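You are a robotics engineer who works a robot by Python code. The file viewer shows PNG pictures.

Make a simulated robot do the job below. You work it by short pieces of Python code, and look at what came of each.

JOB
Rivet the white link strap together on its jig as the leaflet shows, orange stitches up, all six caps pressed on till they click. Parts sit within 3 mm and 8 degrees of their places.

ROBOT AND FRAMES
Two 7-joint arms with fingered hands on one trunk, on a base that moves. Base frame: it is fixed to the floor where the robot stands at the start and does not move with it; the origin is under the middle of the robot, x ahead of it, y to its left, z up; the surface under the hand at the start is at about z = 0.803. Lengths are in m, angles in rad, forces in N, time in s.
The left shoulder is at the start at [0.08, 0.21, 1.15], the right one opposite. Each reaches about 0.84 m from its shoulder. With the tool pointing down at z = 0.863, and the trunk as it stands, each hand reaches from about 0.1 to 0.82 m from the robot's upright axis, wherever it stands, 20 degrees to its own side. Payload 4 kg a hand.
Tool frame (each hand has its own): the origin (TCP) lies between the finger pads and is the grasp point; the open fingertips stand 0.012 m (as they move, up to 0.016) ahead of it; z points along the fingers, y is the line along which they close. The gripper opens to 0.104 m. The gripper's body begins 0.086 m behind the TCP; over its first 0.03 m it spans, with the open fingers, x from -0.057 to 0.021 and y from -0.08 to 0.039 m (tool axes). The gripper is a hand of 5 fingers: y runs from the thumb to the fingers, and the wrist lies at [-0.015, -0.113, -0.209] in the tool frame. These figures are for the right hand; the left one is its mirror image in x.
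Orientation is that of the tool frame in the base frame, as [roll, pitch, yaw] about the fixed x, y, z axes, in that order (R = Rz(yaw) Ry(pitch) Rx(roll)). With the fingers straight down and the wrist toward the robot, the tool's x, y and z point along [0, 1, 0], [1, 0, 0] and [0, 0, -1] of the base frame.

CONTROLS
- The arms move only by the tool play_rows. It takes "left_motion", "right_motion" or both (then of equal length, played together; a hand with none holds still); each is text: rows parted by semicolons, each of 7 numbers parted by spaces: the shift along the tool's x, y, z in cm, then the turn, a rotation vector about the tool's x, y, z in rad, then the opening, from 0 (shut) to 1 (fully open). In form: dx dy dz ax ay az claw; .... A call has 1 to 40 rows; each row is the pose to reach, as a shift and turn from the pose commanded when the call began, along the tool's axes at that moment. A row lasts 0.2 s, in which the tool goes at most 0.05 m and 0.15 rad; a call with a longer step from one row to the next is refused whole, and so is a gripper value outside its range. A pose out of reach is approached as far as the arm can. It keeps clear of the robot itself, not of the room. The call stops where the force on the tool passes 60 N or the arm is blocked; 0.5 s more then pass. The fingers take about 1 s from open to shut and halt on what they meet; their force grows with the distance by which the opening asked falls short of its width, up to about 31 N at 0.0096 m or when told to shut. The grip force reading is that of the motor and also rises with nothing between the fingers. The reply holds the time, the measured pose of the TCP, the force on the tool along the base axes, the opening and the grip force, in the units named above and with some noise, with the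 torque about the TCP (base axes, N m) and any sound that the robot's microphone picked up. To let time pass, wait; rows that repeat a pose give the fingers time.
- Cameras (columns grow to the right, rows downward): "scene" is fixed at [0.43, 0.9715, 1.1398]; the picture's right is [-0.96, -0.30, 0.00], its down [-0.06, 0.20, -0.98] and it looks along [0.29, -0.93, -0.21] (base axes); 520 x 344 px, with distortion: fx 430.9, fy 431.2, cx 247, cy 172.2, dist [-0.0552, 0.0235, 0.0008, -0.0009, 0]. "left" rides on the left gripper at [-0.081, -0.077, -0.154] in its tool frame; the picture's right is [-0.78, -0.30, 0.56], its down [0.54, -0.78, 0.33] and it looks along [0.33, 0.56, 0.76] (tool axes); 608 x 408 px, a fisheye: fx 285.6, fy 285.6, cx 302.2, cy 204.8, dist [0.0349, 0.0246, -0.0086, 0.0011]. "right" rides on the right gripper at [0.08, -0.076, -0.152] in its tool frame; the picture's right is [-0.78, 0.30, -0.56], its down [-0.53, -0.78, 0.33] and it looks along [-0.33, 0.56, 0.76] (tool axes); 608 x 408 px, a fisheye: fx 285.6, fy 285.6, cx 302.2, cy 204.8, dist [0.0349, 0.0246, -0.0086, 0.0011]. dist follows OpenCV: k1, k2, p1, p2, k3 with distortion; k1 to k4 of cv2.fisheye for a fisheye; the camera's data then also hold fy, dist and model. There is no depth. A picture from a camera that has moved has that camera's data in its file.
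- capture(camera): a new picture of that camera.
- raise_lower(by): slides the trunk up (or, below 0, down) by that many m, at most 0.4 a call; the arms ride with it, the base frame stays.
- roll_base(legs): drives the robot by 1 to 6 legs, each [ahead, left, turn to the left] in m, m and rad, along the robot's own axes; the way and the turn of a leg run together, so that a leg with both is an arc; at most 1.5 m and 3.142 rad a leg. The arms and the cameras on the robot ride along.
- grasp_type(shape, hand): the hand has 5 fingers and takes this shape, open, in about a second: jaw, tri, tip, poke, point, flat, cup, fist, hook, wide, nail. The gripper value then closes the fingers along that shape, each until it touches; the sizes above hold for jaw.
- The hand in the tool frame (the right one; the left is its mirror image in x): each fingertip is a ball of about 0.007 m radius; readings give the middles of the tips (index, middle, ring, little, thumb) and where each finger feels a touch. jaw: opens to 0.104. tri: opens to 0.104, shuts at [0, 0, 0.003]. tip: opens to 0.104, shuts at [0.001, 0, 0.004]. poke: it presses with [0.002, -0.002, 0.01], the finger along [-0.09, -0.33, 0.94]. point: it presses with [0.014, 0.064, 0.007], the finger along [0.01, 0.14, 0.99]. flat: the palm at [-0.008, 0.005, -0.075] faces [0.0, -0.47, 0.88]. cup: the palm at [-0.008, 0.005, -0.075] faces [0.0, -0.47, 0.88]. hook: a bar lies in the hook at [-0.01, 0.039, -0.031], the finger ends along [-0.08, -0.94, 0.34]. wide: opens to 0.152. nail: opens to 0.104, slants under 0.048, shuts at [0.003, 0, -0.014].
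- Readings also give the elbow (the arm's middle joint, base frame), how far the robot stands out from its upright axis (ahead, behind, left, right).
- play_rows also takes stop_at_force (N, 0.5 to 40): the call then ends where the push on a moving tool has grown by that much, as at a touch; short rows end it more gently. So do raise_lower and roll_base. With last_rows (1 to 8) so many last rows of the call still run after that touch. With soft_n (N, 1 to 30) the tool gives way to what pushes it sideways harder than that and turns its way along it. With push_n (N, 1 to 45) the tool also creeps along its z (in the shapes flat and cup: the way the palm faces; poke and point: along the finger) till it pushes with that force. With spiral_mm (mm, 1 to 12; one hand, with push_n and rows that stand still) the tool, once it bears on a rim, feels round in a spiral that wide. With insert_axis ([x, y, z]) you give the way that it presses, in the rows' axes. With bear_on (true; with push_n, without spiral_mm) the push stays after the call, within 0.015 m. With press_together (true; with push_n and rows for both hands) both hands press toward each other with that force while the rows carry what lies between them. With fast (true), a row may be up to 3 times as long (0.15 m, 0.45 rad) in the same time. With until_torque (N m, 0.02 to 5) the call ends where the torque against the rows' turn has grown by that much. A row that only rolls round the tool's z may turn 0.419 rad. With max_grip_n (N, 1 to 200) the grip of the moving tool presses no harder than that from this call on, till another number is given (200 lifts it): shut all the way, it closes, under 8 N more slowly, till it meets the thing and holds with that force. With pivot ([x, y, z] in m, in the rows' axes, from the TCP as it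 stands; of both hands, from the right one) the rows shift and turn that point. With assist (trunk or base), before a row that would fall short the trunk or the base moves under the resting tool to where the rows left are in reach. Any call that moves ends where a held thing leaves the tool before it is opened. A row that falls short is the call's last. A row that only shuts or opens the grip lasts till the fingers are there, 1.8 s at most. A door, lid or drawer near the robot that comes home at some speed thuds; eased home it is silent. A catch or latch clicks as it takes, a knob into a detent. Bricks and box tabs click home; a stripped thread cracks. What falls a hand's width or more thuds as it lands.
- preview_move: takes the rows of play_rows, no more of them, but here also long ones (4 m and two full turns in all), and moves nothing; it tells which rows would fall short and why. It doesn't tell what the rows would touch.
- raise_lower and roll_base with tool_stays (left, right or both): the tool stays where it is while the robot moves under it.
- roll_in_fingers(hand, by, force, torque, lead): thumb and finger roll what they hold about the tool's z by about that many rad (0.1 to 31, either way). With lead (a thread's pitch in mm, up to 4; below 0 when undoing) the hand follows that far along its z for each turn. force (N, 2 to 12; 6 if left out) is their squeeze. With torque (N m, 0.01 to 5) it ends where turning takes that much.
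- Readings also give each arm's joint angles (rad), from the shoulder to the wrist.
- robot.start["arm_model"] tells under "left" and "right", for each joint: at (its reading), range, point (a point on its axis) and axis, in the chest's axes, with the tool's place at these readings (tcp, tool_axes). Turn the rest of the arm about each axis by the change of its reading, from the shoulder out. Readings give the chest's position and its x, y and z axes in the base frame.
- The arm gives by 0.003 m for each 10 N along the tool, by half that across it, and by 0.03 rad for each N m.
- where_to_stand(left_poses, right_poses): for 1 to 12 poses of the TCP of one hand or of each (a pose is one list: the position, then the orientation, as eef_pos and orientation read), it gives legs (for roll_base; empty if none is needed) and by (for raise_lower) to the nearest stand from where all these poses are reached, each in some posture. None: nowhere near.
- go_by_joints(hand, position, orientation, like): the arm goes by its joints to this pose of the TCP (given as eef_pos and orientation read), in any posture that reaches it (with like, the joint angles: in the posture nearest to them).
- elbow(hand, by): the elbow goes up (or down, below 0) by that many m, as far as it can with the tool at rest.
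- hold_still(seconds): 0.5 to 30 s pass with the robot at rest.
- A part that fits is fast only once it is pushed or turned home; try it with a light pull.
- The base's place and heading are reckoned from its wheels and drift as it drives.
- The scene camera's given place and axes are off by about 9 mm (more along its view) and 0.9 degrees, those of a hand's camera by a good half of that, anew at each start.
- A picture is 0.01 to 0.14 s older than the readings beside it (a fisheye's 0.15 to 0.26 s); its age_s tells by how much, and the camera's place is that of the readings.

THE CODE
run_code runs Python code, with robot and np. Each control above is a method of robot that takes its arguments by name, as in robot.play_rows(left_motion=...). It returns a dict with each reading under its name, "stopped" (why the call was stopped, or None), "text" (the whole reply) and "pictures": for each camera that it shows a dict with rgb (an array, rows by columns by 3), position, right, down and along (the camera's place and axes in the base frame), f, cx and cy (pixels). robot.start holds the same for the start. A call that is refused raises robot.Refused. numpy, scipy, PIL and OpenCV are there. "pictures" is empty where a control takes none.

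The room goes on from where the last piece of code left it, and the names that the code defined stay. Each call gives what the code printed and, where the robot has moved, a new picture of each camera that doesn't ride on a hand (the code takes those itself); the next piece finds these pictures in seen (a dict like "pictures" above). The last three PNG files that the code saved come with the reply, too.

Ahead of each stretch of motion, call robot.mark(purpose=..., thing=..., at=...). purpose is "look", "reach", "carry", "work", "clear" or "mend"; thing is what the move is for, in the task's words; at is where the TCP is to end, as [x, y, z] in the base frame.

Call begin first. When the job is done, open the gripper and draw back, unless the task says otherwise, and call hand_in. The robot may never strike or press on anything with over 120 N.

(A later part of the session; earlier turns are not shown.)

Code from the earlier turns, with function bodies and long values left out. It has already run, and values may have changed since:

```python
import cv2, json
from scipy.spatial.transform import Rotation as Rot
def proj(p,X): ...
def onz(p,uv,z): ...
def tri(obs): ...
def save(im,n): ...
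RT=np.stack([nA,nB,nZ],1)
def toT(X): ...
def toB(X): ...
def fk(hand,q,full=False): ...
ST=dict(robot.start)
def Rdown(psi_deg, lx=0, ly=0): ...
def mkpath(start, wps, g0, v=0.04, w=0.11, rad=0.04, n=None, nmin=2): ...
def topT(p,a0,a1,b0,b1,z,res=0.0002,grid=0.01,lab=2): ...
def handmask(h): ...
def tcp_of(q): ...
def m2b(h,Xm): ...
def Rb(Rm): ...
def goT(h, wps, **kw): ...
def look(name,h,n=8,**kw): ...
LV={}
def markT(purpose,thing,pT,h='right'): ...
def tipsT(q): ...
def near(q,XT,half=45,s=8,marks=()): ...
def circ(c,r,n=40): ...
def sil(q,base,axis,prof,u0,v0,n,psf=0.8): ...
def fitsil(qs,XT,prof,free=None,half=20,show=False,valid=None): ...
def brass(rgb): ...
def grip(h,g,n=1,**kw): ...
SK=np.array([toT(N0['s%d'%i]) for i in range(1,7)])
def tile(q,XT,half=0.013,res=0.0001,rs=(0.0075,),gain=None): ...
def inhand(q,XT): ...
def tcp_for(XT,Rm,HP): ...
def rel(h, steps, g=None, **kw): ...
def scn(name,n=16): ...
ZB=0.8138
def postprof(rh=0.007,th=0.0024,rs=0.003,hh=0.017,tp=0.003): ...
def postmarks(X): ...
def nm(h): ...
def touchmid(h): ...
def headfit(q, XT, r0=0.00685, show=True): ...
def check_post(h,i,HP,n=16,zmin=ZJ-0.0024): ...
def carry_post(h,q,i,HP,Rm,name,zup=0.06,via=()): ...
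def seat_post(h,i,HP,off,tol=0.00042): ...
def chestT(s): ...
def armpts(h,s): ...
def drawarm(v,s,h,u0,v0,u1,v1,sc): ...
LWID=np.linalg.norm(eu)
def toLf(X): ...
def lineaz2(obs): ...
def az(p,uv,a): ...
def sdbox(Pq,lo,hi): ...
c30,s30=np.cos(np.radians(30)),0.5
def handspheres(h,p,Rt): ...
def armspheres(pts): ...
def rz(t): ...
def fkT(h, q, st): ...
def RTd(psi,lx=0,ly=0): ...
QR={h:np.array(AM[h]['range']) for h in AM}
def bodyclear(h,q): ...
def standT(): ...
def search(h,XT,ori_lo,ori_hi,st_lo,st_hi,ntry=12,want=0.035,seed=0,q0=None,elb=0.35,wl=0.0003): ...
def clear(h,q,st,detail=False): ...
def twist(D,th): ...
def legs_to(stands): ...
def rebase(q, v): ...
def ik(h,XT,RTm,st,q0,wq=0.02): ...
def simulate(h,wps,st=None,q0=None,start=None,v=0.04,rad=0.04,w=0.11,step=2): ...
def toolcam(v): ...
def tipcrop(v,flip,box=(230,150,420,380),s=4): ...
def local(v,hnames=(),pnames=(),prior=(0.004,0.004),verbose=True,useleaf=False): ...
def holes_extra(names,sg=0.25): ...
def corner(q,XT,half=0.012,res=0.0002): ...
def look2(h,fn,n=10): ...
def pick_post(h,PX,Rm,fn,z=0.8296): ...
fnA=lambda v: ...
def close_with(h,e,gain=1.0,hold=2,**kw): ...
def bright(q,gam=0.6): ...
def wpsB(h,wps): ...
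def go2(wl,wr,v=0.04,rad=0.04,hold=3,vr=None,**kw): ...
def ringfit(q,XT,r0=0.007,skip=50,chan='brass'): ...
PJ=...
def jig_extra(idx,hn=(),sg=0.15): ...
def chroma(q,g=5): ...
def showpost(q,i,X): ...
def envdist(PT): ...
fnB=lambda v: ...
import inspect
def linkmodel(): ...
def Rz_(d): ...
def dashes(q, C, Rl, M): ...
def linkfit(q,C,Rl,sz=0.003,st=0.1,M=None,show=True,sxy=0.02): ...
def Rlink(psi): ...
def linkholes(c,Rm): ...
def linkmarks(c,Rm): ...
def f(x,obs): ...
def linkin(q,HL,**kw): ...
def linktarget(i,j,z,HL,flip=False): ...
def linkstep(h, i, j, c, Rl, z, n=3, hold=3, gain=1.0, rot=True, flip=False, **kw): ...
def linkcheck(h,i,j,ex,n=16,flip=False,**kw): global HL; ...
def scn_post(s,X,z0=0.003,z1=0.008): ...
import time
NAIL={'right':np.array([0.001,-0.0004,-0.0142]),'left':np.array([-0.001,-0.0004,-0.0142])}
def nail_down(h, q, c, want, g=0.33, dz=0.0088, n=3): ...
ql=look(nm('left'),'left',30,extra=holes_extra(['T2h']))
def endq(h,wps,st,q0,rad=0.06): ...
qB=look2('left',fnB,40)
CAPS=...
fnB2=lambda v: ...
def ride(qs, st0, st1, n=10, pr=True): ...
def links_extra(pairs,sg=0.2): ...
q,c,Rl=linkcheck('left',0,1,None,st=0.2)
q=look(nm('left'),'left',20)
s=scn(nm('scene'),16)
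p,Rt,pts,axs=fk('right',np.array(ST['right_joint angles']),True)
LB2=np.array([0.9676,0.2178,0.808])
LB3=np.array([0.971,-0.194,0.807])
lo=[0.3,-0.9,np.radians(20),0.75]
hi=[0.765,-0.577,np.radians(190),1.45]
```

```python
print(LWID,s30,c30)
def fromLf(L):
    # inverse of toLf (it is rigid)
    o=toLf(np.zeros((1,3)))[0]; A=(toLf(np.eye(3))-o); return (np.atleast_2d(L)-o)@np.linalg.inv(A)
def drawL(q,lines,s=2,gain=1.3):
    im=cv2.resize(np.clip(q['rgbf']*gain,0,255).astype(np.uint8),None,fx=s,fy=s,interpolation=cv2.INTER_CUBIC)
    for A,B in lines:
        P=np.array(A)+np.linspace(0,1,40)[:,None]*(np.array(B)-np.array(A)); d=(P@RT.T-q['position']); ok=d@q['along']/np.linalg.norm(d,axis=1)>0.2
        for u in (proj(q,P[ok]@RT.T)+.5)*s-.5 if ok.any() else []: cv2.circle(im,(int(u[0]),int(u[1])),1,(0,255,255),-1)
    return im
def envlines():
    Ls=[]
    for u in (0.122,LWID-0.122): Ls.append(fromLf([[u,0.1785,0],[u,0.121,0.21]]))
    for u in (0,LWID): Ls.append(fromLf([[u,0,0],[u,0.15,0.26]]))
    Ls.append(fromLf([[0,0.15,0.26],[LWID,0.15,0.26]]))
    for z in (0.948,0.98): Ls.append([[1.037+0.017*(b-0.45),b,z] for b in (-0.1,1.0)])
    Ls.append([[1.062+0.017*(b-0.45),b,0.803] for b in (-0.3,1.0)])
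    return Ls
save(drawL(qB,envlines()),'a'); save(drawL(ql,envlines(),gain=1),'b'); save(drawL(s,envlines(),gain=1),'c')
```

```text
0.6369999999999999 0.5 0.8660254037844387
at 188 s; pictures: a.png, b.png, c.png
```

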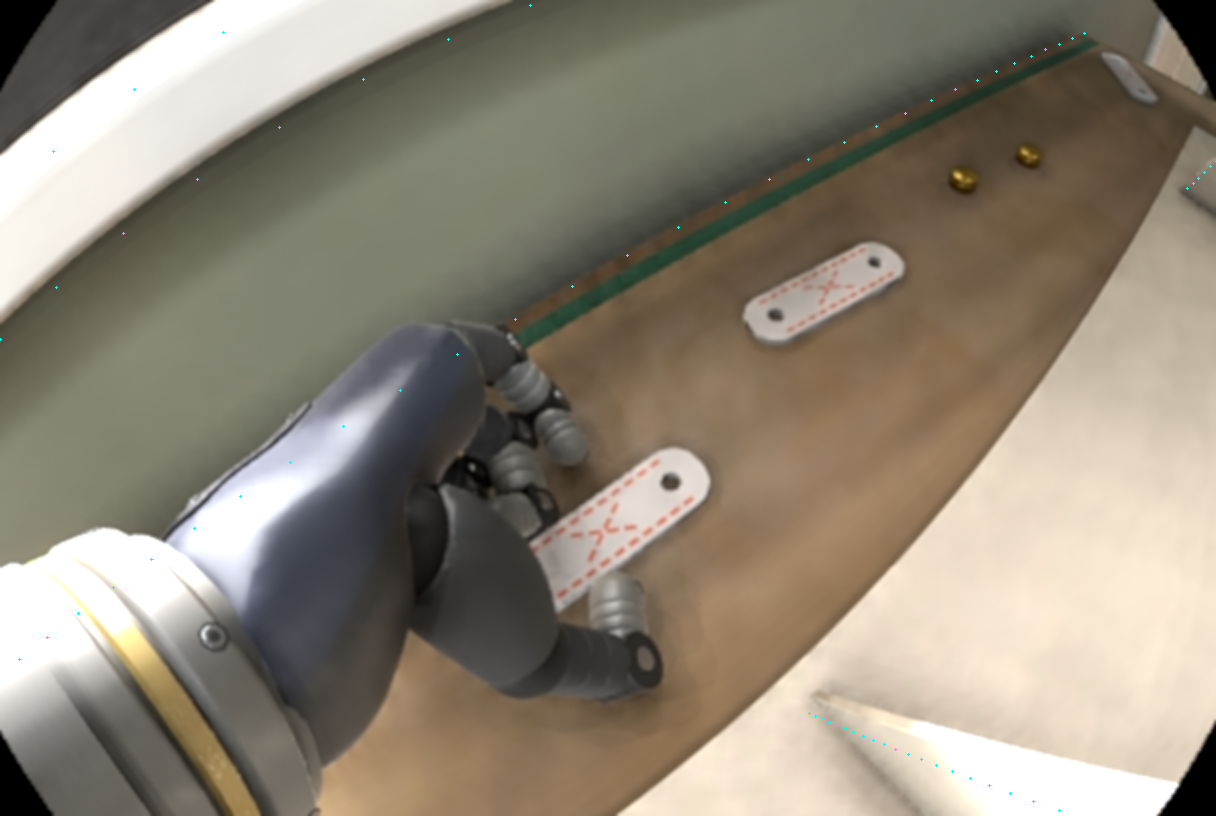

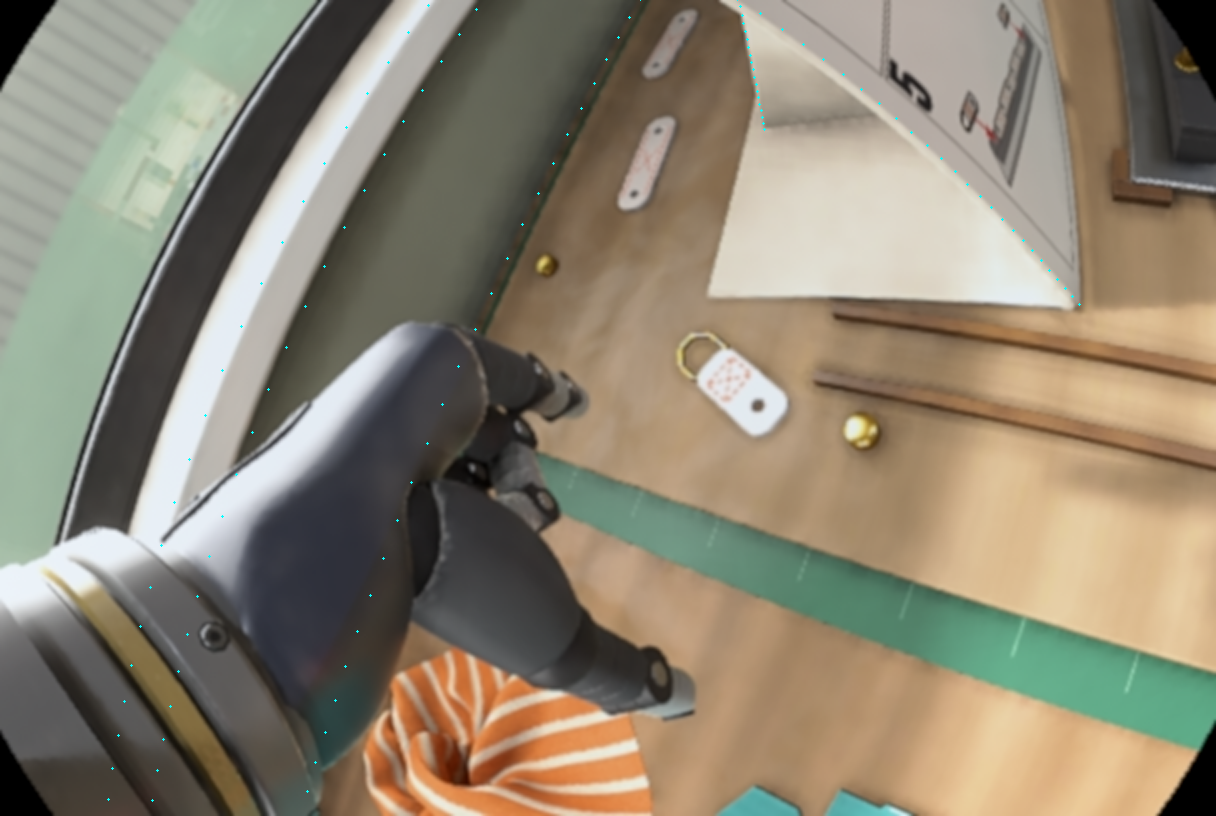

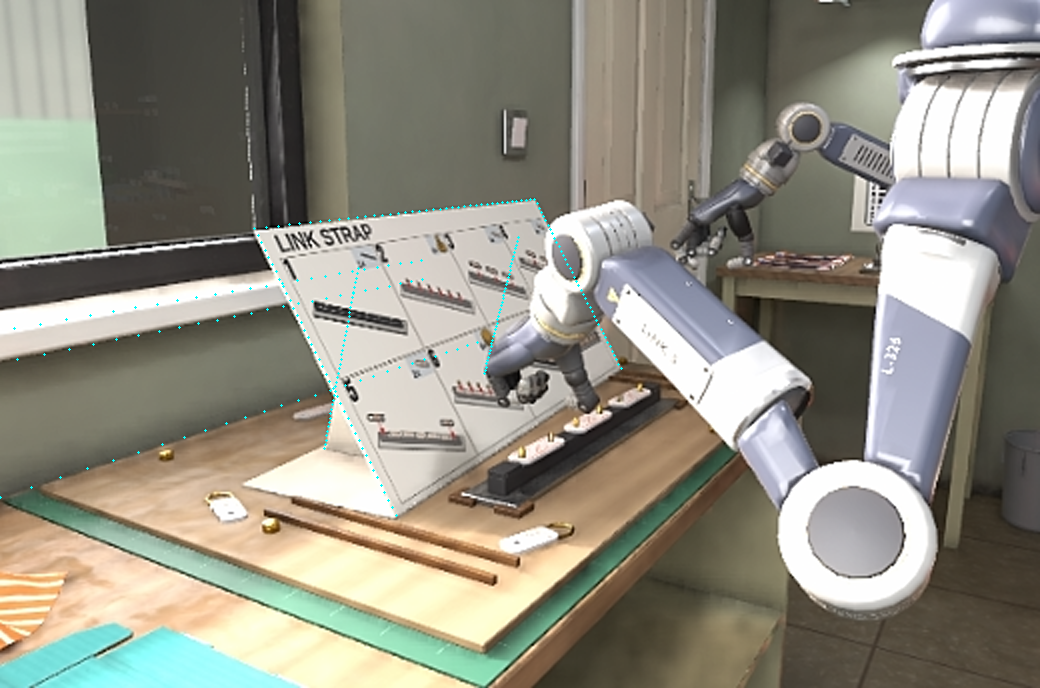

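```python
def envdist(PT):
    L=toLf(PT); s=L[:,1]*s30+L[:,2]*c30; n=L[:,1]*c30-L[:,2]*s30
    panel=sdbox(np.c_[L[:,0],s,n],[-0.002,0,-0.001],[LWID+0.002,0.301,0.005])
    nb=((L[:,1]-0.184)+0.273*L[:,2])/np.hypot(1,0.273)
    d2=np.maximum(nb,-n); apex=np.hypot(L[:,1]-0.125,L[:,2]-0.215); d2=np.where((L[:,2]>0.215),np.maximum(d2,apex*0.9),d2)
    du=np.abs(np.abs(L[:,0]-LWID/2)-(LWID/2-0.125))-0.005; rib=np.hypot(np.maximum(d2,0),np.maximum(du,0))+np.minimum(np.maximum(d2,du),0)
    sh=0.017*(PT[:,1]-0.45); Q=PT.copy(); Q[:,0]-=sh
    sill=sdbox(Q,[1.037,-0.1,0.948],[1.2,1.4,0.988]); wall=1.062-Q[:,0]
    table=sdbox(PT,[0.44,-0.295,0.0],[1.2,1.8,0.815])
    jig=sdbox(PT,[0.585,-0.035,0.8],[0.617,0.37,0.857])
    return np.stack([panel,rib,sill,wall,table,jig],1)
for ps,ly in (((-12,0),30),((-6,10),30),((-6,10),15)):
    print('LB2 right',ps,end=' '); x=search('right',LB2,[ps[0],-1,-30],[ps[1],1,ly],lo,hi,ntry=6)
for nme in ('C5','C6'):
    P_=CAPS[nme]+[0,0,0.008]
    for h in ('right','left'):
        print(nme,h,end=' '); x=search(h,P_,[-30,-10,-20],[200,10,20],lo,hi,ntry=6)
for h in ('right','left'):
    print('LB3',h,end=' '); x=search(h,LB3,[40,0,-15],[50,0,15],[0.1,-0.9,np.radians(-30),0.9],hi,ntry=6)
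```

```text
LB2 right (-12, 0) err 0.0003 0.001 clear 0.009 arm12-panel (table 0.008) q [ 0.86  1.28 -1.04  0.69  0.26 -1.49  2.  ] stand [  0.728  -0.61  122.775   1.053] ori [ 0.  1. 24.]
LB2 right (-6, 10) err 0.0002 0.000 clear 0.024 arm12-panel (table 0.008) q [ 0.74  1.31 -1.17  0.59  0.42 -1.26  1.85] stand [  0.684  -0.611 113.569   1.07 ] ori [10.  1. 24.]
LB2 right (-6, 10) err 0.0002 0.001 clear 0.015 arm12-panel (table 0.013) q [ 0.78  1.44 -1.01  0.54  0.38 -1.51  1.66] stand [  0.72   -0.612 120.802   0.999] ori [10.  1. 15.]
C5 right err 0.0000 0.000 clear 0.035 hand4-sill (table 0.027) q [ 0.38  0.9  -0.57  0.71  0.16 -0.92  0.02] stand [ 0.666 -0.612 92.908  1.223] ori [ 92.   2. -15.]
C5 left err 0.0002 0.000 clear 0.023 hand5-wall (table 0.023) q [0.45 0.92 2.02 0.54 2.32 0.51 1.37] stand [ 0.765 -0.577 22.592  1.428] ori [24. 10. 12.]
C6 right err 0.0000 0.000 clear 0.030 hand0-sill (table 0.021) q [ 1.07  1.15 -0.6   0.84  0.66 -1.29 -0.84] stand [  0.66   -0.746 120.661   1.073] ori [128.  10. -20.]
C6 left err 0.0001 0.000 clear 0.029 arm12-panel (table 0.021) q [-0.11  0.89  1.33  1.23  2.78  0.78  2.  ] stand [ 0.761 -0.714 32.232  1.19 ] ori [ 49. -10.  20.]
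LB3 right err 0.0001 0.000 clear 0.022 hand14-panel (table 0.014) q [ 0.1   1.06 -1.39  0.95  0.39 -1.25  1.13] stand [ 0.523 -0.64  50.951  1.202] ori [ 40.   0. -10.]
LB3 left err 0.0000 0.000 clear 0.041 hand5-wall (table 0.015) q [ 0.08  1.04 -1.3   1.18  0.49 -1.17  0.91] stand [ 0.63  -0.669 59.457  1.152] ori [48.  0.  0.]
at 188 s; pictures: none, as the robot has not moved
```

```python
best=[]
for k,qq in LV.items():
    for cn in ('C1','C3','C4'):
        X=toB(CAPS[cn]+[0,0,0.005]); d=X-qq['position']; 
        if d@qq['along']/np.linalg.norm(d)<0.5: continue
        u=proj(qq,X)
        if not(25<u[0]<583 and 25<u[1]<383) or handmask(qq['hand'])[int(u[1])-12:int(u[1])+13,int(u[0])-12:int(u[0])+13].min()==0: continue
        best.append((np.linalg.norm(d),k,cn,np.degrees(np.arcsin(-d[2]/np.linalg.norm(d)))))
best.sort(); print([(round(b[0],3),b[1],b[2],round(b[3])) for b in best])
s=scn(nm('scene'),60)
ims=[near(s,CAPS[cn]+[0,0,0.005],half=10,s=16) for cn in ('C3','C4','C1')]
sel=[best[0],best[len(best)//3],min(best,key=lambda b:b[3])]
ims2=[near(LV[b[1]],CAPS[b[2]]+[0,0,0.005],half=20,s=8) for b in sel]; print(sel)
save(np.vstack([np.hstack(ims),np.hstack(ims2)]),'a')
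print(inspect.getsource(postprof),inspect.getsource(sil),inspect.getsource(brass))
```

```text
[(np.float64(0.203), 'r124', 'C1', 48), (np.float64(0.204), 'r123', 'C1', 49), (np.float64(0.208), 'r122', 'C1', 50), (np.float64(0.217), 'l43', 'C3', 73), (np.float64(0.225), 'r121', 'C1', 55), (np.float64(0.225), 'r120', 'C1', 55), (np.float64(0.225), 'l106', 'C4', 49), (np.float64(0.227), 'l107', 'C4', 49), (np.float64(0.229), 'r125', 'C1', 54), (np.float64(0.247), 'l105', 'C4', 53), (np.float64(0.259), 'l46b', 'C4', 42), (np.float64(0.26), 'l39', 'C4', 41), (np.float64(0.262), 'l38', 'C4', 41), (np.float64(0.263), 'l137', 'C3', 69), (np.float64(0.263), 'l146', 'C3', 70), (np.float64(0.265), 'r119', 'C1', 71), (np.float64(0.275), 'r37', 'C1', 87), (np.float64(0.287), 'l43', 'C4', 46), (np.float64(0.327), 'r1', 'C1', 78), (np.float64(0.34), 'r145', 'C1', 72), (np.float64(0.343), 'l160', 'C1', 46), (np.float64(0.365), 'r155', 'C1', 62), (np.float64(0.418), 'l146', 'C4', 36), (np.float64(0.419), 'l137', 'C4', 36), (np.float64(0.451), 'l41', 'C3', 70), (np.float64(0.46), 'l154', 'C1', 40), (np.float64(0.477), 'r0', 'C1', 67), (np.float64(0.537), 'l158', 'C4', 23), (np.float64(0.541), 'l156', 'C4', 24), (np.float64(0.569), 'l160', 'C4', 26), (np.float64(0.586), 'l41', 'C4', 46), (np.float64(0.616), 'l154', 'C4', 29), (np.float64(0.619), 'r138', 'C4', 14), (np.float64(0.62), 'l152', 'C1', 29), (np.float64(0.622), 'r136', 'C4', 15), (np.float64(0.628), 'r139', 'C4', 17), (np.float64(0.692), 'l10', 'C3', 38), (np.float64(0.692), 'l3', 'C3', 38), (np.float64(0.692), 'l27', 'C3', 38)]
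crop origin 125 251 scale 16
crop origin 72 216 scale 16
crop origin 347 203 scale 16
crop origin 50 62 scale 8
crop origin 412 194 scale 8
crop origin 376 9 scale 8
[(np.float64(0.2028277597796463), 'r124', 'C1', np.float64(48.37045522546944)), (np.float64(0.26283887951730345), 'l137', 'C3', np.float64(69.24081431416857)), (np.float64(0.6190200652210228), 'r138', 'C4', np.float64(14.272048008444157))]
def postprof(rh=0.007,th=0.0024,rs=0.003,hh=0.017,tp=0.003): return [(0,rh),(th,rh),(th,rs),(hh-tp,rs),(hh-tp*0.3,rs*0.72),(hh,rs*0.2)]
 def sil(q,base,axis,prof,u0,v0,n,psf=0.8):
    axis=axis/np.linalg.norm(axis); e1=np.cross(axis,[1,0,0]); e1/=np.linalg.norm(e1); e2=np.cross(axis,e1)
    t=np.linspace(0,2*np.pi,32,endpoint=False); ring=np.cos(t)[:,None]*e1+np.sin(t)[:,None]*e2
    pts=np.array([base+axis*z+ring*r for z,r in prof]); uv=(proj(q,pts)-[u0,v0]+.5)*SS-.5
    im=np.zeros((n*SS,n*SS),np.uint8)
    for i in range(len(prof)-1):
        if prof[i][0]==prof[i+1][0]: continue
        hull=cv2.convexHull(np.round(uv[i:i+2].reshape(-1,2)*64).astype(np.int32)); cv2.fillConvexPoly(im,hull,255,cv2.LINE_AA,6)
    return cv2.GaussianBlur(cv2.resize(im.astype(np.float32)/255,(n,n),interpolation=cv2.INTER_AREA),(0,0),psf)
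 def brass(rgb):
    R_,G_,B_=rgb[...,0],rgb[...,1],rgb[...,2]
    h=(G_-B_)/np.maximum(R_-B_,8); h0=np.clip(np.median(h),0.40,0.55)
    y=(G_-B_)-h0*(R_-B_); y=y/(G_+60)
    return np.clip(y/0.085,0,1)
at 188 s; pictures: a.png
```

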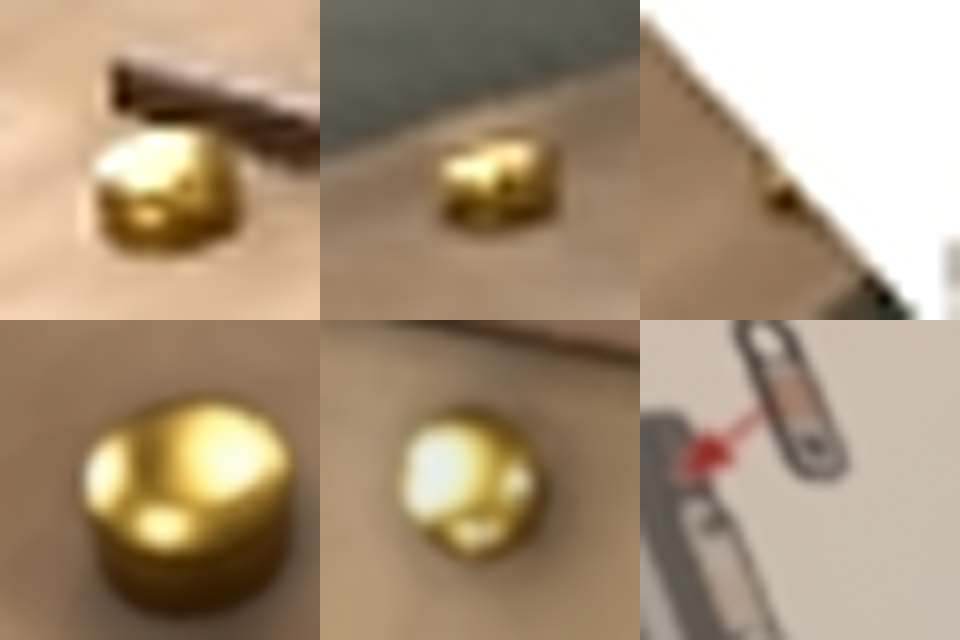

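```python
def capprof(r=0.008,h1=0.008,h2=0.0025): return [(0,r),(h1,r),(h1+h2*0.45,r*0.88),(h1+h2*0.8,r*0.58),(h1+h2,r*0.1)]
for ks,cn in ((['r124','r123','r121','r37','r119'],'C1'),(['l106','l107','l105','l39'],'C4'),(['l43','l137'],'C3')):
    X=CAPS[cn].copy()
    for it in range(2): X,fr=fitsil([LV[k] for k in ks],X,capprof,free=(0.008,0.008,0.0025),half=22,show=(cn=='C1'))
    print(cn,X,fr); CAPS[cn]=X
save(np.hstack([near(LV['r124'],CAPS['C1']+[0,0,0.005],half=18,s=14,marks=[circ(CAPS['C1']+[0,0,z],0.008) for z in (0,0.008)]),near(LV['l106'],CAPS['C4']+[0,0,0.005],half=18,s=14,marks=[circ(CAPS['C4']+[0,0,z],0.008) for z in (0,0.008)])]),'a')
```

```text
C1 [0.48699248 0.04115771 0.8138    ] [0.00746039 0.00688232 0.00102984]
C4 [0.99420841 0.44718871 0.8138    ] [0.00721249 0.00421309 0.0018941 ]
C3 [0.74656873 0.52606178 0.8138    ] [0.00684237 0.00956122 0.0025    ]
crop origin 54 64 scale 14
crop origin 291 159 scale 14
at 188 s; pictures: fit.png, a.png
```

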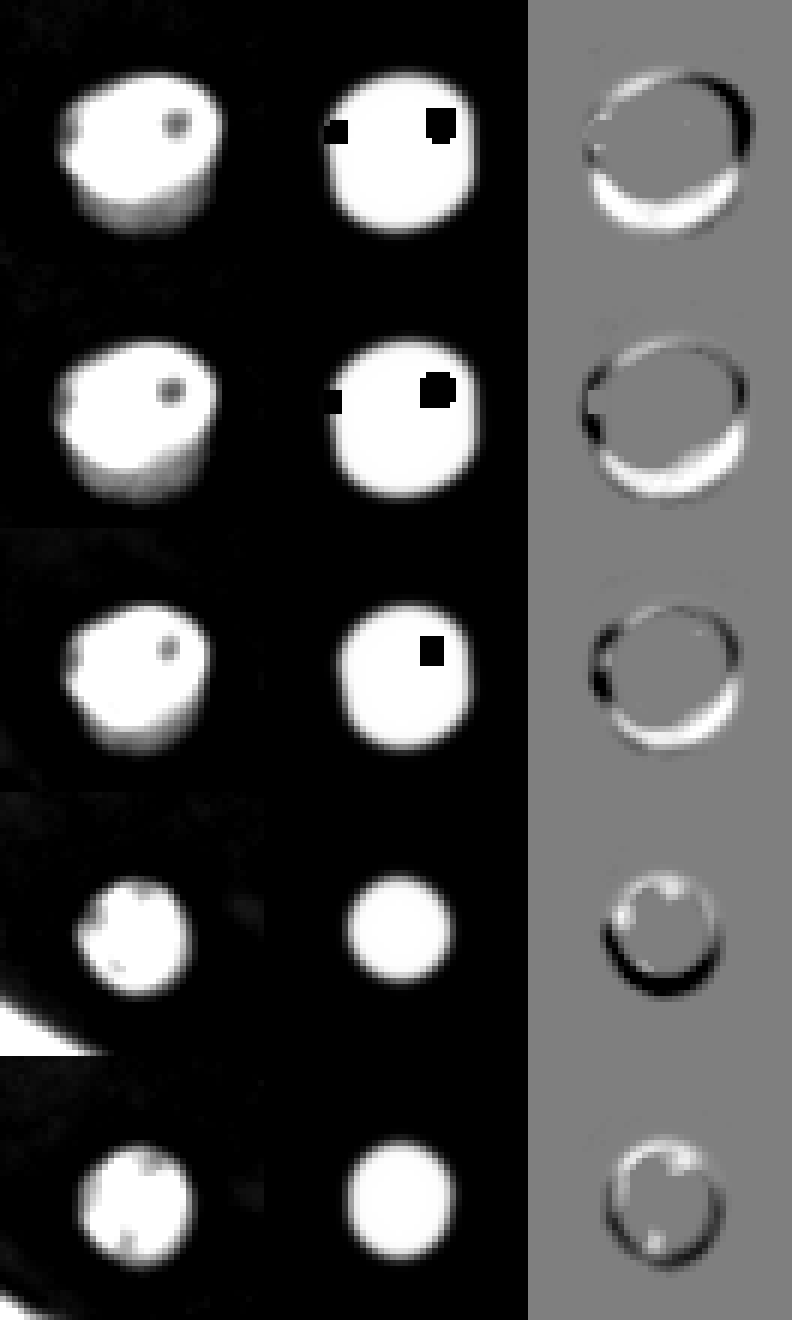

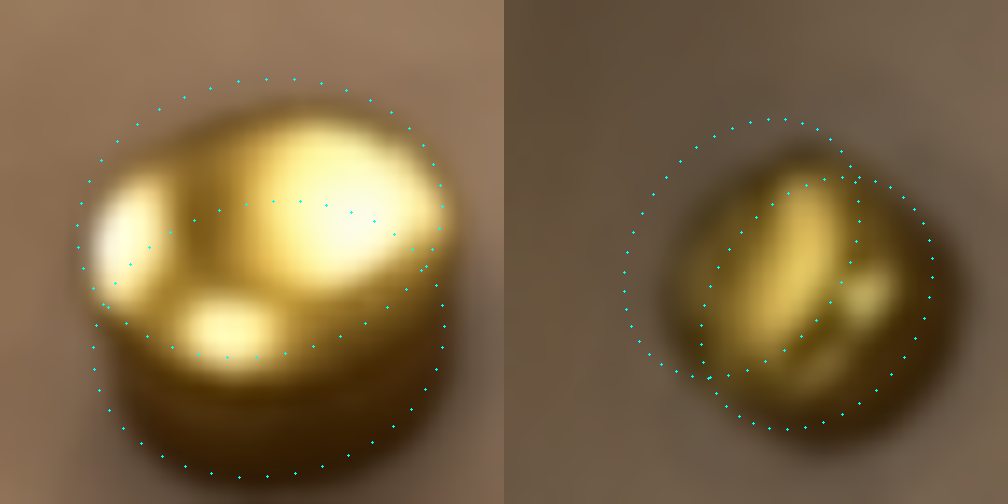

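```python
s=scn(nm('scene'),12)
for nme,uv in (('bin',(510,265)),('leg1',(474,274)),('wall/floor',(440,243)),('cab corner',(392,290))): print(nme,toT(onz(s,uv,0.0)).round(2))
qr=look(nm('right'),'right',20); save(qr['rgb'],'a')
save(topT(qr,-0.2,1.3,-2.0,0.0,0.0,res=0.002,grid=0.1,lab=2),'b')
save(topT(qr,0.40,0.85,-0.34,0.06,0.8138,res=0.0005,grid=0.02,lab=2),'c')
```

```text
bin [ 0.07 -1.94  0.  ]
leg1 [ 0.26 -1.68  0.  ]
wall/floor [ 0.51 -2.12  0.  ]
cab corner [ 0.64 -1.23  0.  ]
loc n=46 med 0.07 px; tcp T [ 0.5696 -0.1884  0.9772] vs reading mm [ 2.5  3.  -1. ] rot mrad [-0.6  0.2 -1.1] sd mm 0.42
at 188 s; pictures: a.png, b.png, c.png
```

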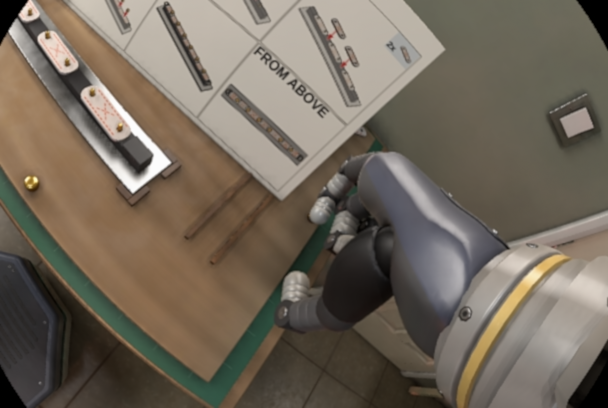

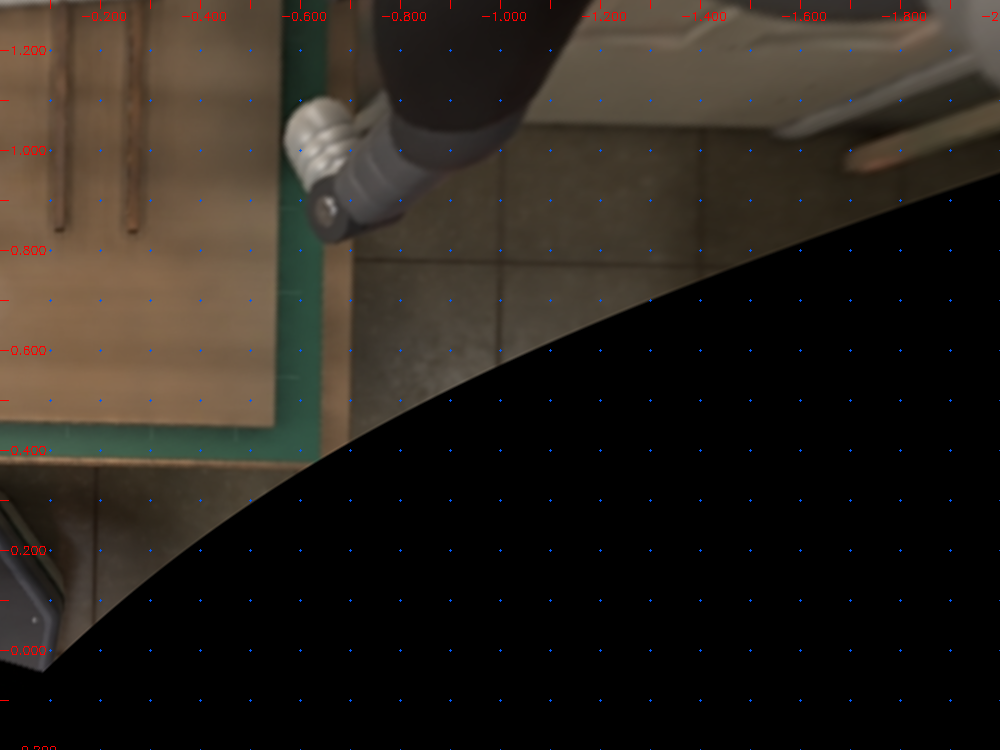

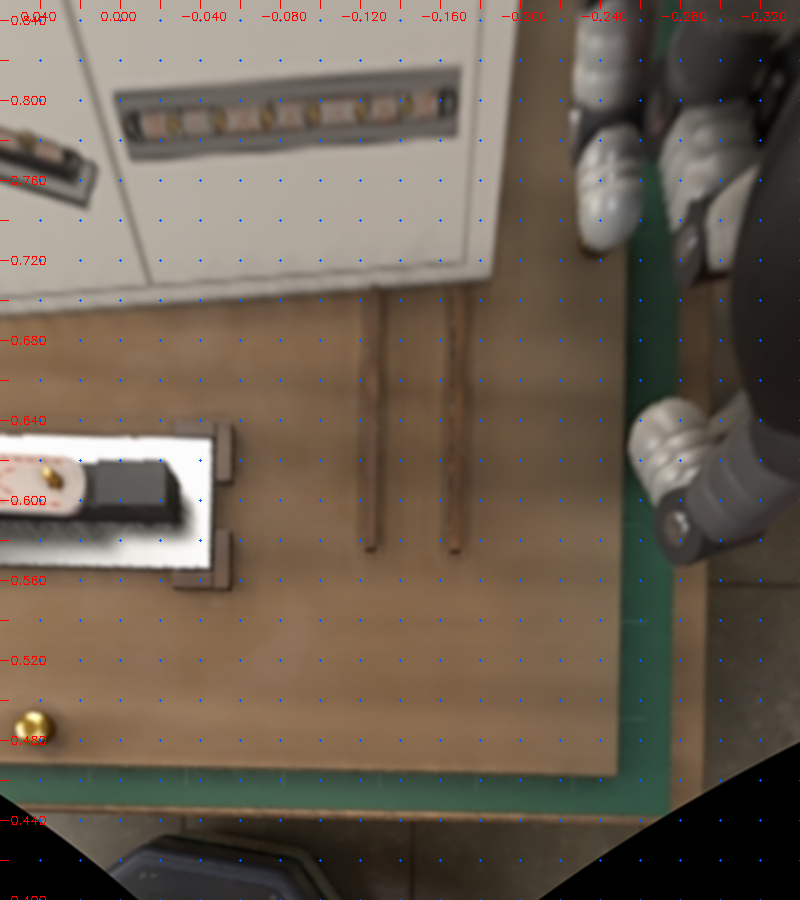

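```python
SW=toT(tri([(s,(257,66)),(qr,(572,120))])[0] if isinstance(tri([(s,(257,66)),(qr,(572,120))]),tuple) else tri([(s,(257,66)),(qr,(572,120))])); print('switch',SW)
_env0=envdist
def envdist(PT):
    D=_env0(PT); sw=sdbox(PT,SW-[0.012,0.05,0.05],SW+[0.1,0.05,0.05]); door=sdbox(PT,[1.015,-1.65,0],[1.2,-0.6,2.2])
    D[:,3]=np.minimum(D[:,3],np.minimum(sw,door)); return D
def fik(h,XT,RTm,st,q,it=3):
    Rr=rz(st[2]); o=np.array([st[0],st[1],st[3]]); Xc=Rr.T@(XT-o); Rc=Rr.T@RTm; q=q.copy()
    for k in range(it):
        p,Rt,pts,axs=fk(h,q,True); e=np.r_[Xc-p,0.2*Rot.from_matrix(Rc@Rt.T).as_rotvec()]
        J=np.vstack([np.cross(axs,p-pts).T,0.2*axs.T]); dq=J.T@np.linalg.solve(J@J.T+1e-5*np.eye(6),e)
        q=np.clip(q+np.clip(dq,-0.3,0.3),QR[h][:,0]+0.03,QR[h][:,1]-0.03)
    p,Rt,_,_=fk(h,q,True); return q,np.linalg.norm(Xc-p)+0.2*Rot.from_matrix(Rc@Rt.T).magnitude()
def fsim(h,wps,st,q,rad=0.05,pr=False,v=0.04):
    p,Rt,_,_=fkT(h,q,st); ps=mkpath((p,Rt),[(np.array(p_,float),None if Rm is None else RT.T@Rm,0) for p_,Rm,*g in wps],0,v,0.11,rad); m=1; em=0; bm=1; lim=9
    for i,(p,Rm,g) in enumerate(ps):
        q,e=fik(h,p,Rm,st,q); D=clear(h,q,st); D[:16,4:]+=1; m=min(m,D.min()); em=max(em,e); b=bodyclear(h,q).min(); bm=min(bm,b); lim=min(lim,(q-QR[h][:,0]).min(),(QR[h][:,1]-q).min())
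        if pr and (i%pr==0 or i==len(ps)-1): print(i,p.round(3),'e %.4f body %.3f'%(e,b),clear(h,q,st,True),q.round(2),'elb',fkT(h,q,st)[2][3].round(2))
    return q,m,em,bm,lim
RC=Rdown(42,0,22)
def captcp(P,Rm,dz=0,h='right'): return tcp_for([P[0],P[1],ZB+0.0073+dz],Rm,NAIL[h])
PK1=np.array([0.665,-0.213,ZB]); PK2=np.array([0.605,-0.213,ZB])
qR=np.array(ST['right_joint angles']); res=[]; t0=time.time()
rng=np.random.default_rng(0)
for k in range(150):
    st_=np.array([rng.uniform(0.38,0.62),rng.uniform(-0.72,-0.60),np.radians(rng.uniform(55,115)),rng.uniform(1.05,1.28)])
    W0=np.array([0.80,-0.31,0.87]); q0_,m0,e0,b0,l0=fsim('right',[(W0,RC)],st_,qR)
    path=[([0.955,-0.25,0.85],RC),(captcp(CAPS['C5'],RC,0.03)+[-0.005,-0.05,0],RC),(captcp(CAPS['C5'],RC),RC)]
    q1,m1,e1,b1,l1=fsim('right',path,st_,q0_)
    q2,m2,e2,b2,l2=fsim('right',[(captcp(PK2,RC,0.03),RC),(captcp(PK2,RC),RC)],st_,q0_)
    res.append((min(m1,m2,0.04)-3*max(e1,e2)+min(0,min(b1,b2)-0.02)+0.05*min(0,min(l1,l2)-0.2),st_,m1,m2,e1,e2,b1,b2,l1,l2))
res.sort(key=lambda t:-t[0]); print(time.time()-t0)
for r_ in res[:12]: print(round(r_[0],3),np.r_[r_[1][:2],np.degrees(r_[1][2]),r_[1][3]].round(2),np.round(r_[2:],3))
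```

```text
switch [ 1.05059431 -0.44352245  1.18989207]
14.951656103134155
-0.051 [  0.47  -0.68 111.62   1.1 ] [ 0.008  0.047  0.     0.     0.043 -0.03   0.03   0.039]
-0.088 [ 0.49 -0.61 84.99  1.15] [-0.038 -0.022  0.014  0.     0.107  0.059  0.03   0.052]
-0.093 [ 0.49 -0.63 85.06  1.09] [0.008 0.049 0.031 0.    0.116 0.079 0.03  0.03 ]
-0.104 [ 0.51 -0.62 84.19  1.16] [-0.059 -0.015  0.012  0.     0.095  0.044  0.03   0.064]
-0.113 [ 0.62 -0.63 84.13  1.15] [-0.104 -0.025  0.     0.     0.025  0.019  0.087  0.041]
-0.117 [ 0.52 -0.61 81.87  1.14] [-0.055  0.006  0.018  0.002  0.083  0.026  0.03   0.051]
-0.136 [ 0.58 -0.65 94.31  1.26] [-0.086 -0.069  0.002  0.     0.081 -0.014  0.03   0.034]
-0.141 [ 0.55 -0.61 75.5   1.1 ] [-0.065 -0.021  0.     0.022  0.06   0.049  0.047  0.03 ]
-0.15 [ 0.48 -0.63 91.85  1.12] [-0.025 -0.028  0.038  0.     0.118  0.074  0.03   0.03 ]
-0.15 [  0.4   -0.62 102.23   1.11] [-0.008  0.047  0.     0.     0.048 -0.114  0.035  0.037]
-0.153 [  0.52  -0.66 108.93   1.07] [0.008 0.038 0.002 0.049 0.047 0.015 0.03  0.03 ]
-0.155 [ 0.59 -0.72 98.78  1.09] [-0.062 -0.008  0.     0.028  0.106  0.088  0.068  0.03 ]
at 188 s; pictures: none, as the robot has not moved
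```

```python
def drive_clear(h,q,st,db,n=8):
    m=1
    for f in np.linspace(0,1,n):
        D=clear(h,q,st+[0,db*f,0,0]); D[:16,4:]+=1; m=min(m,D.min())
    return m
def evalC(x,pr=False):
    a,b,H,cz,psi,ly,aT,zT=x; st_=np.array([a,b,np.radians(H),cz]); Rm=Rdown(psi,0,ly); W=np.array([aT,-0.29,zT])
    q0_,m0,e0,b0,l0=fsim('right',[(W,Rm)],st_,qR); out=[]
    db=CAPS['C6'][1]-0.02+0.29; db5=CAPS['C5'][1]-0.02+0.29
    md=drive_clear('right',q0_,st_,db5,12)
    q1,m1,e1,b1,l1=fsim('right',[(captcp(CAPS['C6'],Rm),Rm)],st_+[0,db,0,0],q0_,pr=pr)
    q2,m2,e2,b2,l2=fsim('right',[(captcp(CAPS['C5'],Rm),Rm)],st_+[0,db5,0,0],q0_,pr=pr)
    q3,m3,e3,b3,l3=fsim('right',[(captcp(PK2,Rm,0.035),Rm),(captcp(PK2,Rm),Rm)],st_,q0_,pr=pr*2)
    e=max(e1,e2,e3); l=min(l1,l2,l3); bb=min(b1,b2,b3)
    if pr: print('q0',q0_.round(2),'drive',md,m1,m2,m3,e,l,bb)
    return min(md,m1,m2,m3,0.04)-3*e+min(0,bb-0.02)+0.1*min(0,l-0.3)+min(0,-0.6-(b+db5)),q0_
lo_=np.array([0.45,-1.2,70,1.05,25,10,0.93,0.84]); hi_=np.array([0.72,-0.95,120,1.25,60,24,0.99,0.88]); best=[]
t0=time.time()
for k in range(200):
    x=rng.uniform(lo_,hi_); best.append((evalC(x)[0],x))
for g in range(5):
    best.sort(key=lambda t:-t[0]); top_=best[:6]
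    for k in range(50):
        x=np.clip(top_[k%6][1]+rng.normal(0,0.12/(1+g*0.5),8)*(hi_-lo_),lo_,hi_); best.append((evalC(x)[0],x))
best.sort(key=lambda t:-t[0]); print(time.time()-t0)
for c_,x in best[:8]: print(round(c_,4),x.round(3))
evalC(best[0][1],1)
```

```text
50.242857694625854
0.0131 [  0.531  -1.022 115.418   1.098  42.816  11.611   0.965   0.842]
0.013 [  0.502  -1.034 120.      1.076  45.054  10.247   0.964   0.84 ]
0.0129 [  0.528  -1.023 117.99    1.106  44.381  10.903   0.96    0.84 ]
0.0127 [  0.511  -1.06  118.968   1.086  46.025  10.153   0.966   0.84 ]
0.0127 [  0.512  -1.023 117.244   1.106  43.587  11.731   0.964   0.84 ]
0.0126 [  0.499  -1.044 120.      1.069  46.508  10.      0.964   0.841]
0.0125 [  0.489  -0.993 114.694   1.121  43.511  12.151   0.964   0.84 ]
0.0125 [  0.507  -1.023 118.889   1.103  43.851  11.954   0.96    0.844]
0 [0.964 0.016 0.838] e 0.0000 body 0.155 0.018 hand4-sill (table 0.044) [ 1.33  1.2  -1.06  0.96  0.64 -1.14  0.86] elb [ 0.91 -0.4   0.98]
1 [0.963 0.024 0.825] e 0.0000 body 0.154 0.022 hand7-wall (table 0.031) [ 1.3   1.19 -1.06  0.9   0.64 -1.1   0.85] elb [ 0.91 -0.39  0.98]
2 [0.962 0.032 0.811] e 0.0000 body 0.153 0.023 hand7-wall (table 0.018) [ 1.27  1.18 -1.07  0.84  0.63 -1.05  0.85] elb [ 0.9  -0.38  0.98]
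3 [0.962 0.035 0.807] e 0.0000 body 0.152 0.023 hand7-wall (table 0.013) [ 1.26  1.18 -1.07  0.82  0.63 -1.04  0.85] elb [ 0.9  -0.38  0.98]
0 [0.966 0.078 0.838] e 0.0000 body 0.155 0.018 hand4-sill (table 0.044) [ 1.33  1.2  -1.06  0.95  0.64 -1.14  0.85] elb [ 0.91 -0.34  0.98]
1 [0.969 0.086 0.825] e 0.0000 body 0.154 0.017 hand7-wall (table 0.031) [ 1.3   1.19 -1.06  0.88  0.64 -1.09  0.84] elb [ 0.91 -0.33  0.98]
2 [0.972 0.094 0.811] e 0.0000 body 0.153 0.014 hand7-wall (table 0.018) [ 1.27  1.19 -1.06  0.81  0.65 -1.04  0.82] elb [ 0.9  -0.32  0.98]
3 [0.973 0.097 0.807] e 0.0000 body 0.153 0.013 hand7-wall (table 0.013) [ 1.26  1.19 -1.06  0.78  0.65 -1.02  0.82] elb [ 0.9  -0.32  0.98]
0 [ 0.957 -0.288  0.842] e 0.0000 body 0.155 0.023 hand7-wall (table 0.048) [ 1.33  1.2  -1.06  0.99  0.64 -1.16  0.88] elb [ 0.91 -0.7   0.98]
2 [ 0.897 -0.275  0.842] e 0.0000 body 0.152 0.057 arm5-wall (table 0.048) [ 1.25  1.18 -1.09  1.05  0.57 -1.23  1.02] elb [ 0.9  -0.68  0.98]
4 [ 0.823 -0.259  0.842] e 0.0000 body 0.147 0.081 hand5-panel (table 0.048) [ 1.11  1.19 -1.11  1.08  0.51 -1.3   1.18] elb [ 0.87 -0.66  0.98]
6 [ 0.749 -0.243  0.842] e 0.0000 body 0.140 0.033 hand5-panel (table 0.048) [ 0.94  1.21 -1.13  1.03  0.47 -1.35  1.31] elb [ 0.84 -0.63  0.98]
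8 [ 0.674 -0.227  0.842] e 0.0000 body 0.130 0.031 hand8-panel (table 0.048) [ 0.74  1.25 -1.13  0.91  0.45 -1.37  1.42] elb [ 0.79 -0.6   1.  ]
10 [ 0.607 -0.212  0.834] e 0.0000 body 0.118 0.076 hand10-panel (table 0.040) [ 0.53  1.29 -1.13  0.71  0.44 -1.34  1.49] elb [ 0.73 -0.58  1.01]
12 [ 0.604 -0.211  0.807] e 0.0000 body 0.115 0.067 hand10-panel (table 0.013) [ 0.51  1.25 -1.14  0.67  0.43 -1.28  1.51] elb [ 0.73 -0.58  1.  ]
q0 [ 1.34  1.2  -1.06  0.97  0.64 -1.15  0.86] drive 0.013992852373057175 0.018342479234946585 0.013137160881538613 0.019666017563723014 2.1562016864124117e-08 0.5350086322439138 0.11530097365464019
at 188 s; pictures: none, as the robot has not moved
```

```python
RL2=Rdown(12,0,26); tL2=tcp_for([0.9676,0.2178,0.8208],RL2,NAIL['right'])
def evalC(x,pr=False):
    a,b,H,cz,psi,ly,aT,zT,psk,lyk=x; st_=np.array([a,b,np.radians(H),cz]); Rm=Rdown(psi,0,ly); Rk=Rdown(psk,0,lyk); W=np.array([aT,-0.28,zT])
    q0_,m0,e0,b0,l0=fsim('right',[(W,Rm)],st_,qR)
    db=CAPS['C6'][1]-0.02+0.28; db5=CAPS['C5'][1]-0.02+0.28
    md=drive_clear('right',q0_,st_,db5,14)
    q1,m1,e1,b1,l1=fsim('right',[(captcp(CAPS['C6'],Rk),Rk)],st_+[0,db,0,0],q0_,pr=pr)
    q2,m2,e2,b2,l2=fsim('right',[(captcp(CAPS['C5'],Rk),Rk)],st_+[0,db5,0,0],q0_,pr=pr)
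    q3,m3,e3,b3,l3=fsim('right',[(captcp(PK2,Rk,0.035)+[0.1,-0.04,0],Rk),(captcp(PK2,Rk,0.035),Rk),(captcp(PK2,Rk),Rk)],st_,q0_,pr=pr*2)
    e=max(e1,e2,e3); l=min(l1,l2,l3); bb=min(b1,b2,b3)
    if pr: print('q0',q0_.round(2),'drive',md,m1,m2,m3,e,l,bb)
    ms=np.minimum([md,m1,m2,m3],0.04)
    return ms.min()+0.1*ms.mean()-3*e+min(0,bb-0.02)+0.1*min(0,l-0.3)+min(0,-0.6-(b+db5)),q0_
lo_=np.array([0.45,-1.2,90,1.05,15,10,0.93,0.84,10,10]); hi_=np.array([0.72,-0.95,120,1.25,55,30,0.99,0.88,45,24]); best=[]
t0=time.time()
for k in range(150):
    x=rng.uniform(lo_,hi_); best.append((evalC(x)[0],x))
for g in range(8):
    best.sort(key=lambda t:-t[0]); top_=best[:5]
    for k in range(45):
        x=np.clip(top_[k%5][1]+rng.normal(0,0.13/(1+g*0.4),10)*(hi_-lo_),lo_,hi_); best.append((evalC(x)[0],x))
best.sort(key=lambda t:-t[0]); print(time.time()-t0)
for c_,x in best[:8]: print(round(c_,4),x.round(3))
_,qC=evalC(best[0][1],1)
```

```text
58.12318682670593
0.024 [  0.499  -0.981 109.689   1.133  28.873  28.03    0.956   0.842  22.915
  24.   ]
0.0239 [  0.51   -0.973 109.96    1.141  30.835  28.475   0.955   0.842  23.081
  23.675]
0.0238 [  0.504  -0.988 109.294   1.139  27.282  28.196   0.958   0.842  23.008
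  23.858]
0.0238 [  0.538  -0.96  109.551   1.128  28.007  28.733   0.957   0.842  23.328
  23.06 ]
0.0235 [  0.525  -0.991 109.081   1.133  28.621  27.604   0.959   0.843  22.105
  23.798]
0.0234 [  0.505  -0.963 110.295   1.15   26.387  28.748   0.96    0.845  23.763
  22.966]
0.0234 [  0.534  -0.966 110.642   1.116  29.848  29.153   0.958   0.846  23.342
  23.045]
0.0233 [  0.544  -0.986 110.756   1.12   27.16   27.943   0.959   0.843  22.961
  22.958]
0 [0.957 0.016 0.838] e 0.0000 body 0.139 0.025 arm12-panel (table 0.035) [ 1.34  0.97 -0.98  1.12  0.44 -1.02  1.17] elb [ 0.88 -0.43  0.95]
1 [0.959 0.025 0.825] e 0.0000 body 0.139 0.026 arm12-panel (table 0.023) [ 1.29  0.98 -0.98  1.04  0.4  -1.01  1.23] elb [ 0.88 -0.41  0.96]
2 [0.961 0.035 0.812] e 0.0000 body 0.139 0.027 arm12-panel (table 0.012) [ 1.23  1.   -0.98  0.96  0.36 -1.    1.28] elb [ 0.87 -0.4   0.96]
3 [0.961 0.038 0.808] e 0.0000 body 0.139 0.025 arm12-rib (table 0.008) [ 1.21  1.01 -0.98  0.93  0.35 -0.99  1.3 ] elb [ 0.87 -0.4   0.96]
0 [0.958 0.078 0.838] e 0.0000 body 0.140 0.029 hand7-wall (table 0.035) [ 1.34  0.97 -0.98  1.11  0.44 -1.01  1.17] elb [ 0.88 -0.36  0.95]
1 [0.964 0.087 0.825] e 0.0000 body 0.140 0.026 hand7-wall (table 0.023) [ 1.29  0.99 -0.98  1.03  0.41 -1.    1.21] elb [ 0.88 -0.35  0.96]
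2 [0.97  0.097 0.812] e 0.0000 body 0.140 0.022 hand7-wall (table 0.012) [ 1.23  1.01 -0.98  0.93  0.37 -0.98  1.26] elb [ 0.87 -0.34  0.96]
3 [0.972 0.1   0.808] e 0.0000 body 0.140 0.021 hand7-wall (table 0.008) [ 1.21  1.02 -0.98  0.89  0.37 -0.97  1.27] elb [ 0.87 -0.33  0.97]
0 [ 0.949 -0.279  0.842] e 0.0000 body 0.139 0.032 hand7-wall (table 0.041) [ 1.35  0.96 -0.98  1.15  0.44 -1.03  1.17] elb [ 0.88 -0.72  0.95]
2 [ 0.889 -0.272  0.842] e 0.0000 body 0.135 0.089 arm5-wall (table 0.041) [ 1.26  0.93 -1.01  1.25  0.31 -1.15  1.35] elb [ 0.87 -0.71  0.94]
4 [ 0.815 -0.262  0.843] e 0.0000 body 0.129 0.100 hand12-panel (table 0.041) [ 1.11  0.92 -1.04  1.3   0.2  -1.29  1.55] elb [ 0.84 -0.68  0.94]
6 [ 0.74  -0.253  0.843] e 0.0000 body 0.123 0.059 hand8-panel (table 0.042) [ 0.92  0.94 -1.05  1.27  0.14 -1.42  1.72] elb [ 0.81 -0.65  0.95]
8 [ 0.668 -0.234  0.843] e 0.0000 body 0.114 0.045 hand8-panel (table 0.043) [ 0.69  1.01 -1.04  1.14  0.12 -1.47  1.85] elb [ 0.77 -0.61  0.96]
10 [ 0.606 -0.209  0.835] e 0.0000 body 0.104 0.074 hand8-panel (table 0.035) [ 0.48  1.08 -1.02  0.91  0.13 -1.43  1.94] elb [ 0.72 -0.58  0.98]
12 [ 0.603 -0.208  0.808] e 0.0000 body 0.102 0.065 hand8-panel (table 0.008) [ 0.46  1.05 -1.03  0.85  0.11 -1.37  1.97] elb [ 0.72 -0.58  0.98]
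q0 [ 1.36  0.96 -0.98  1.14  0.46 -1.02  1.15] drive 0.023473197322593786 0.02504753792148838 0.021444449291737958 0.031670529472941925 1.1473101365826332e-08 0.5192500667418185 0.101550325147603
at 188 s; pictures: none, as the robot has not moved
```

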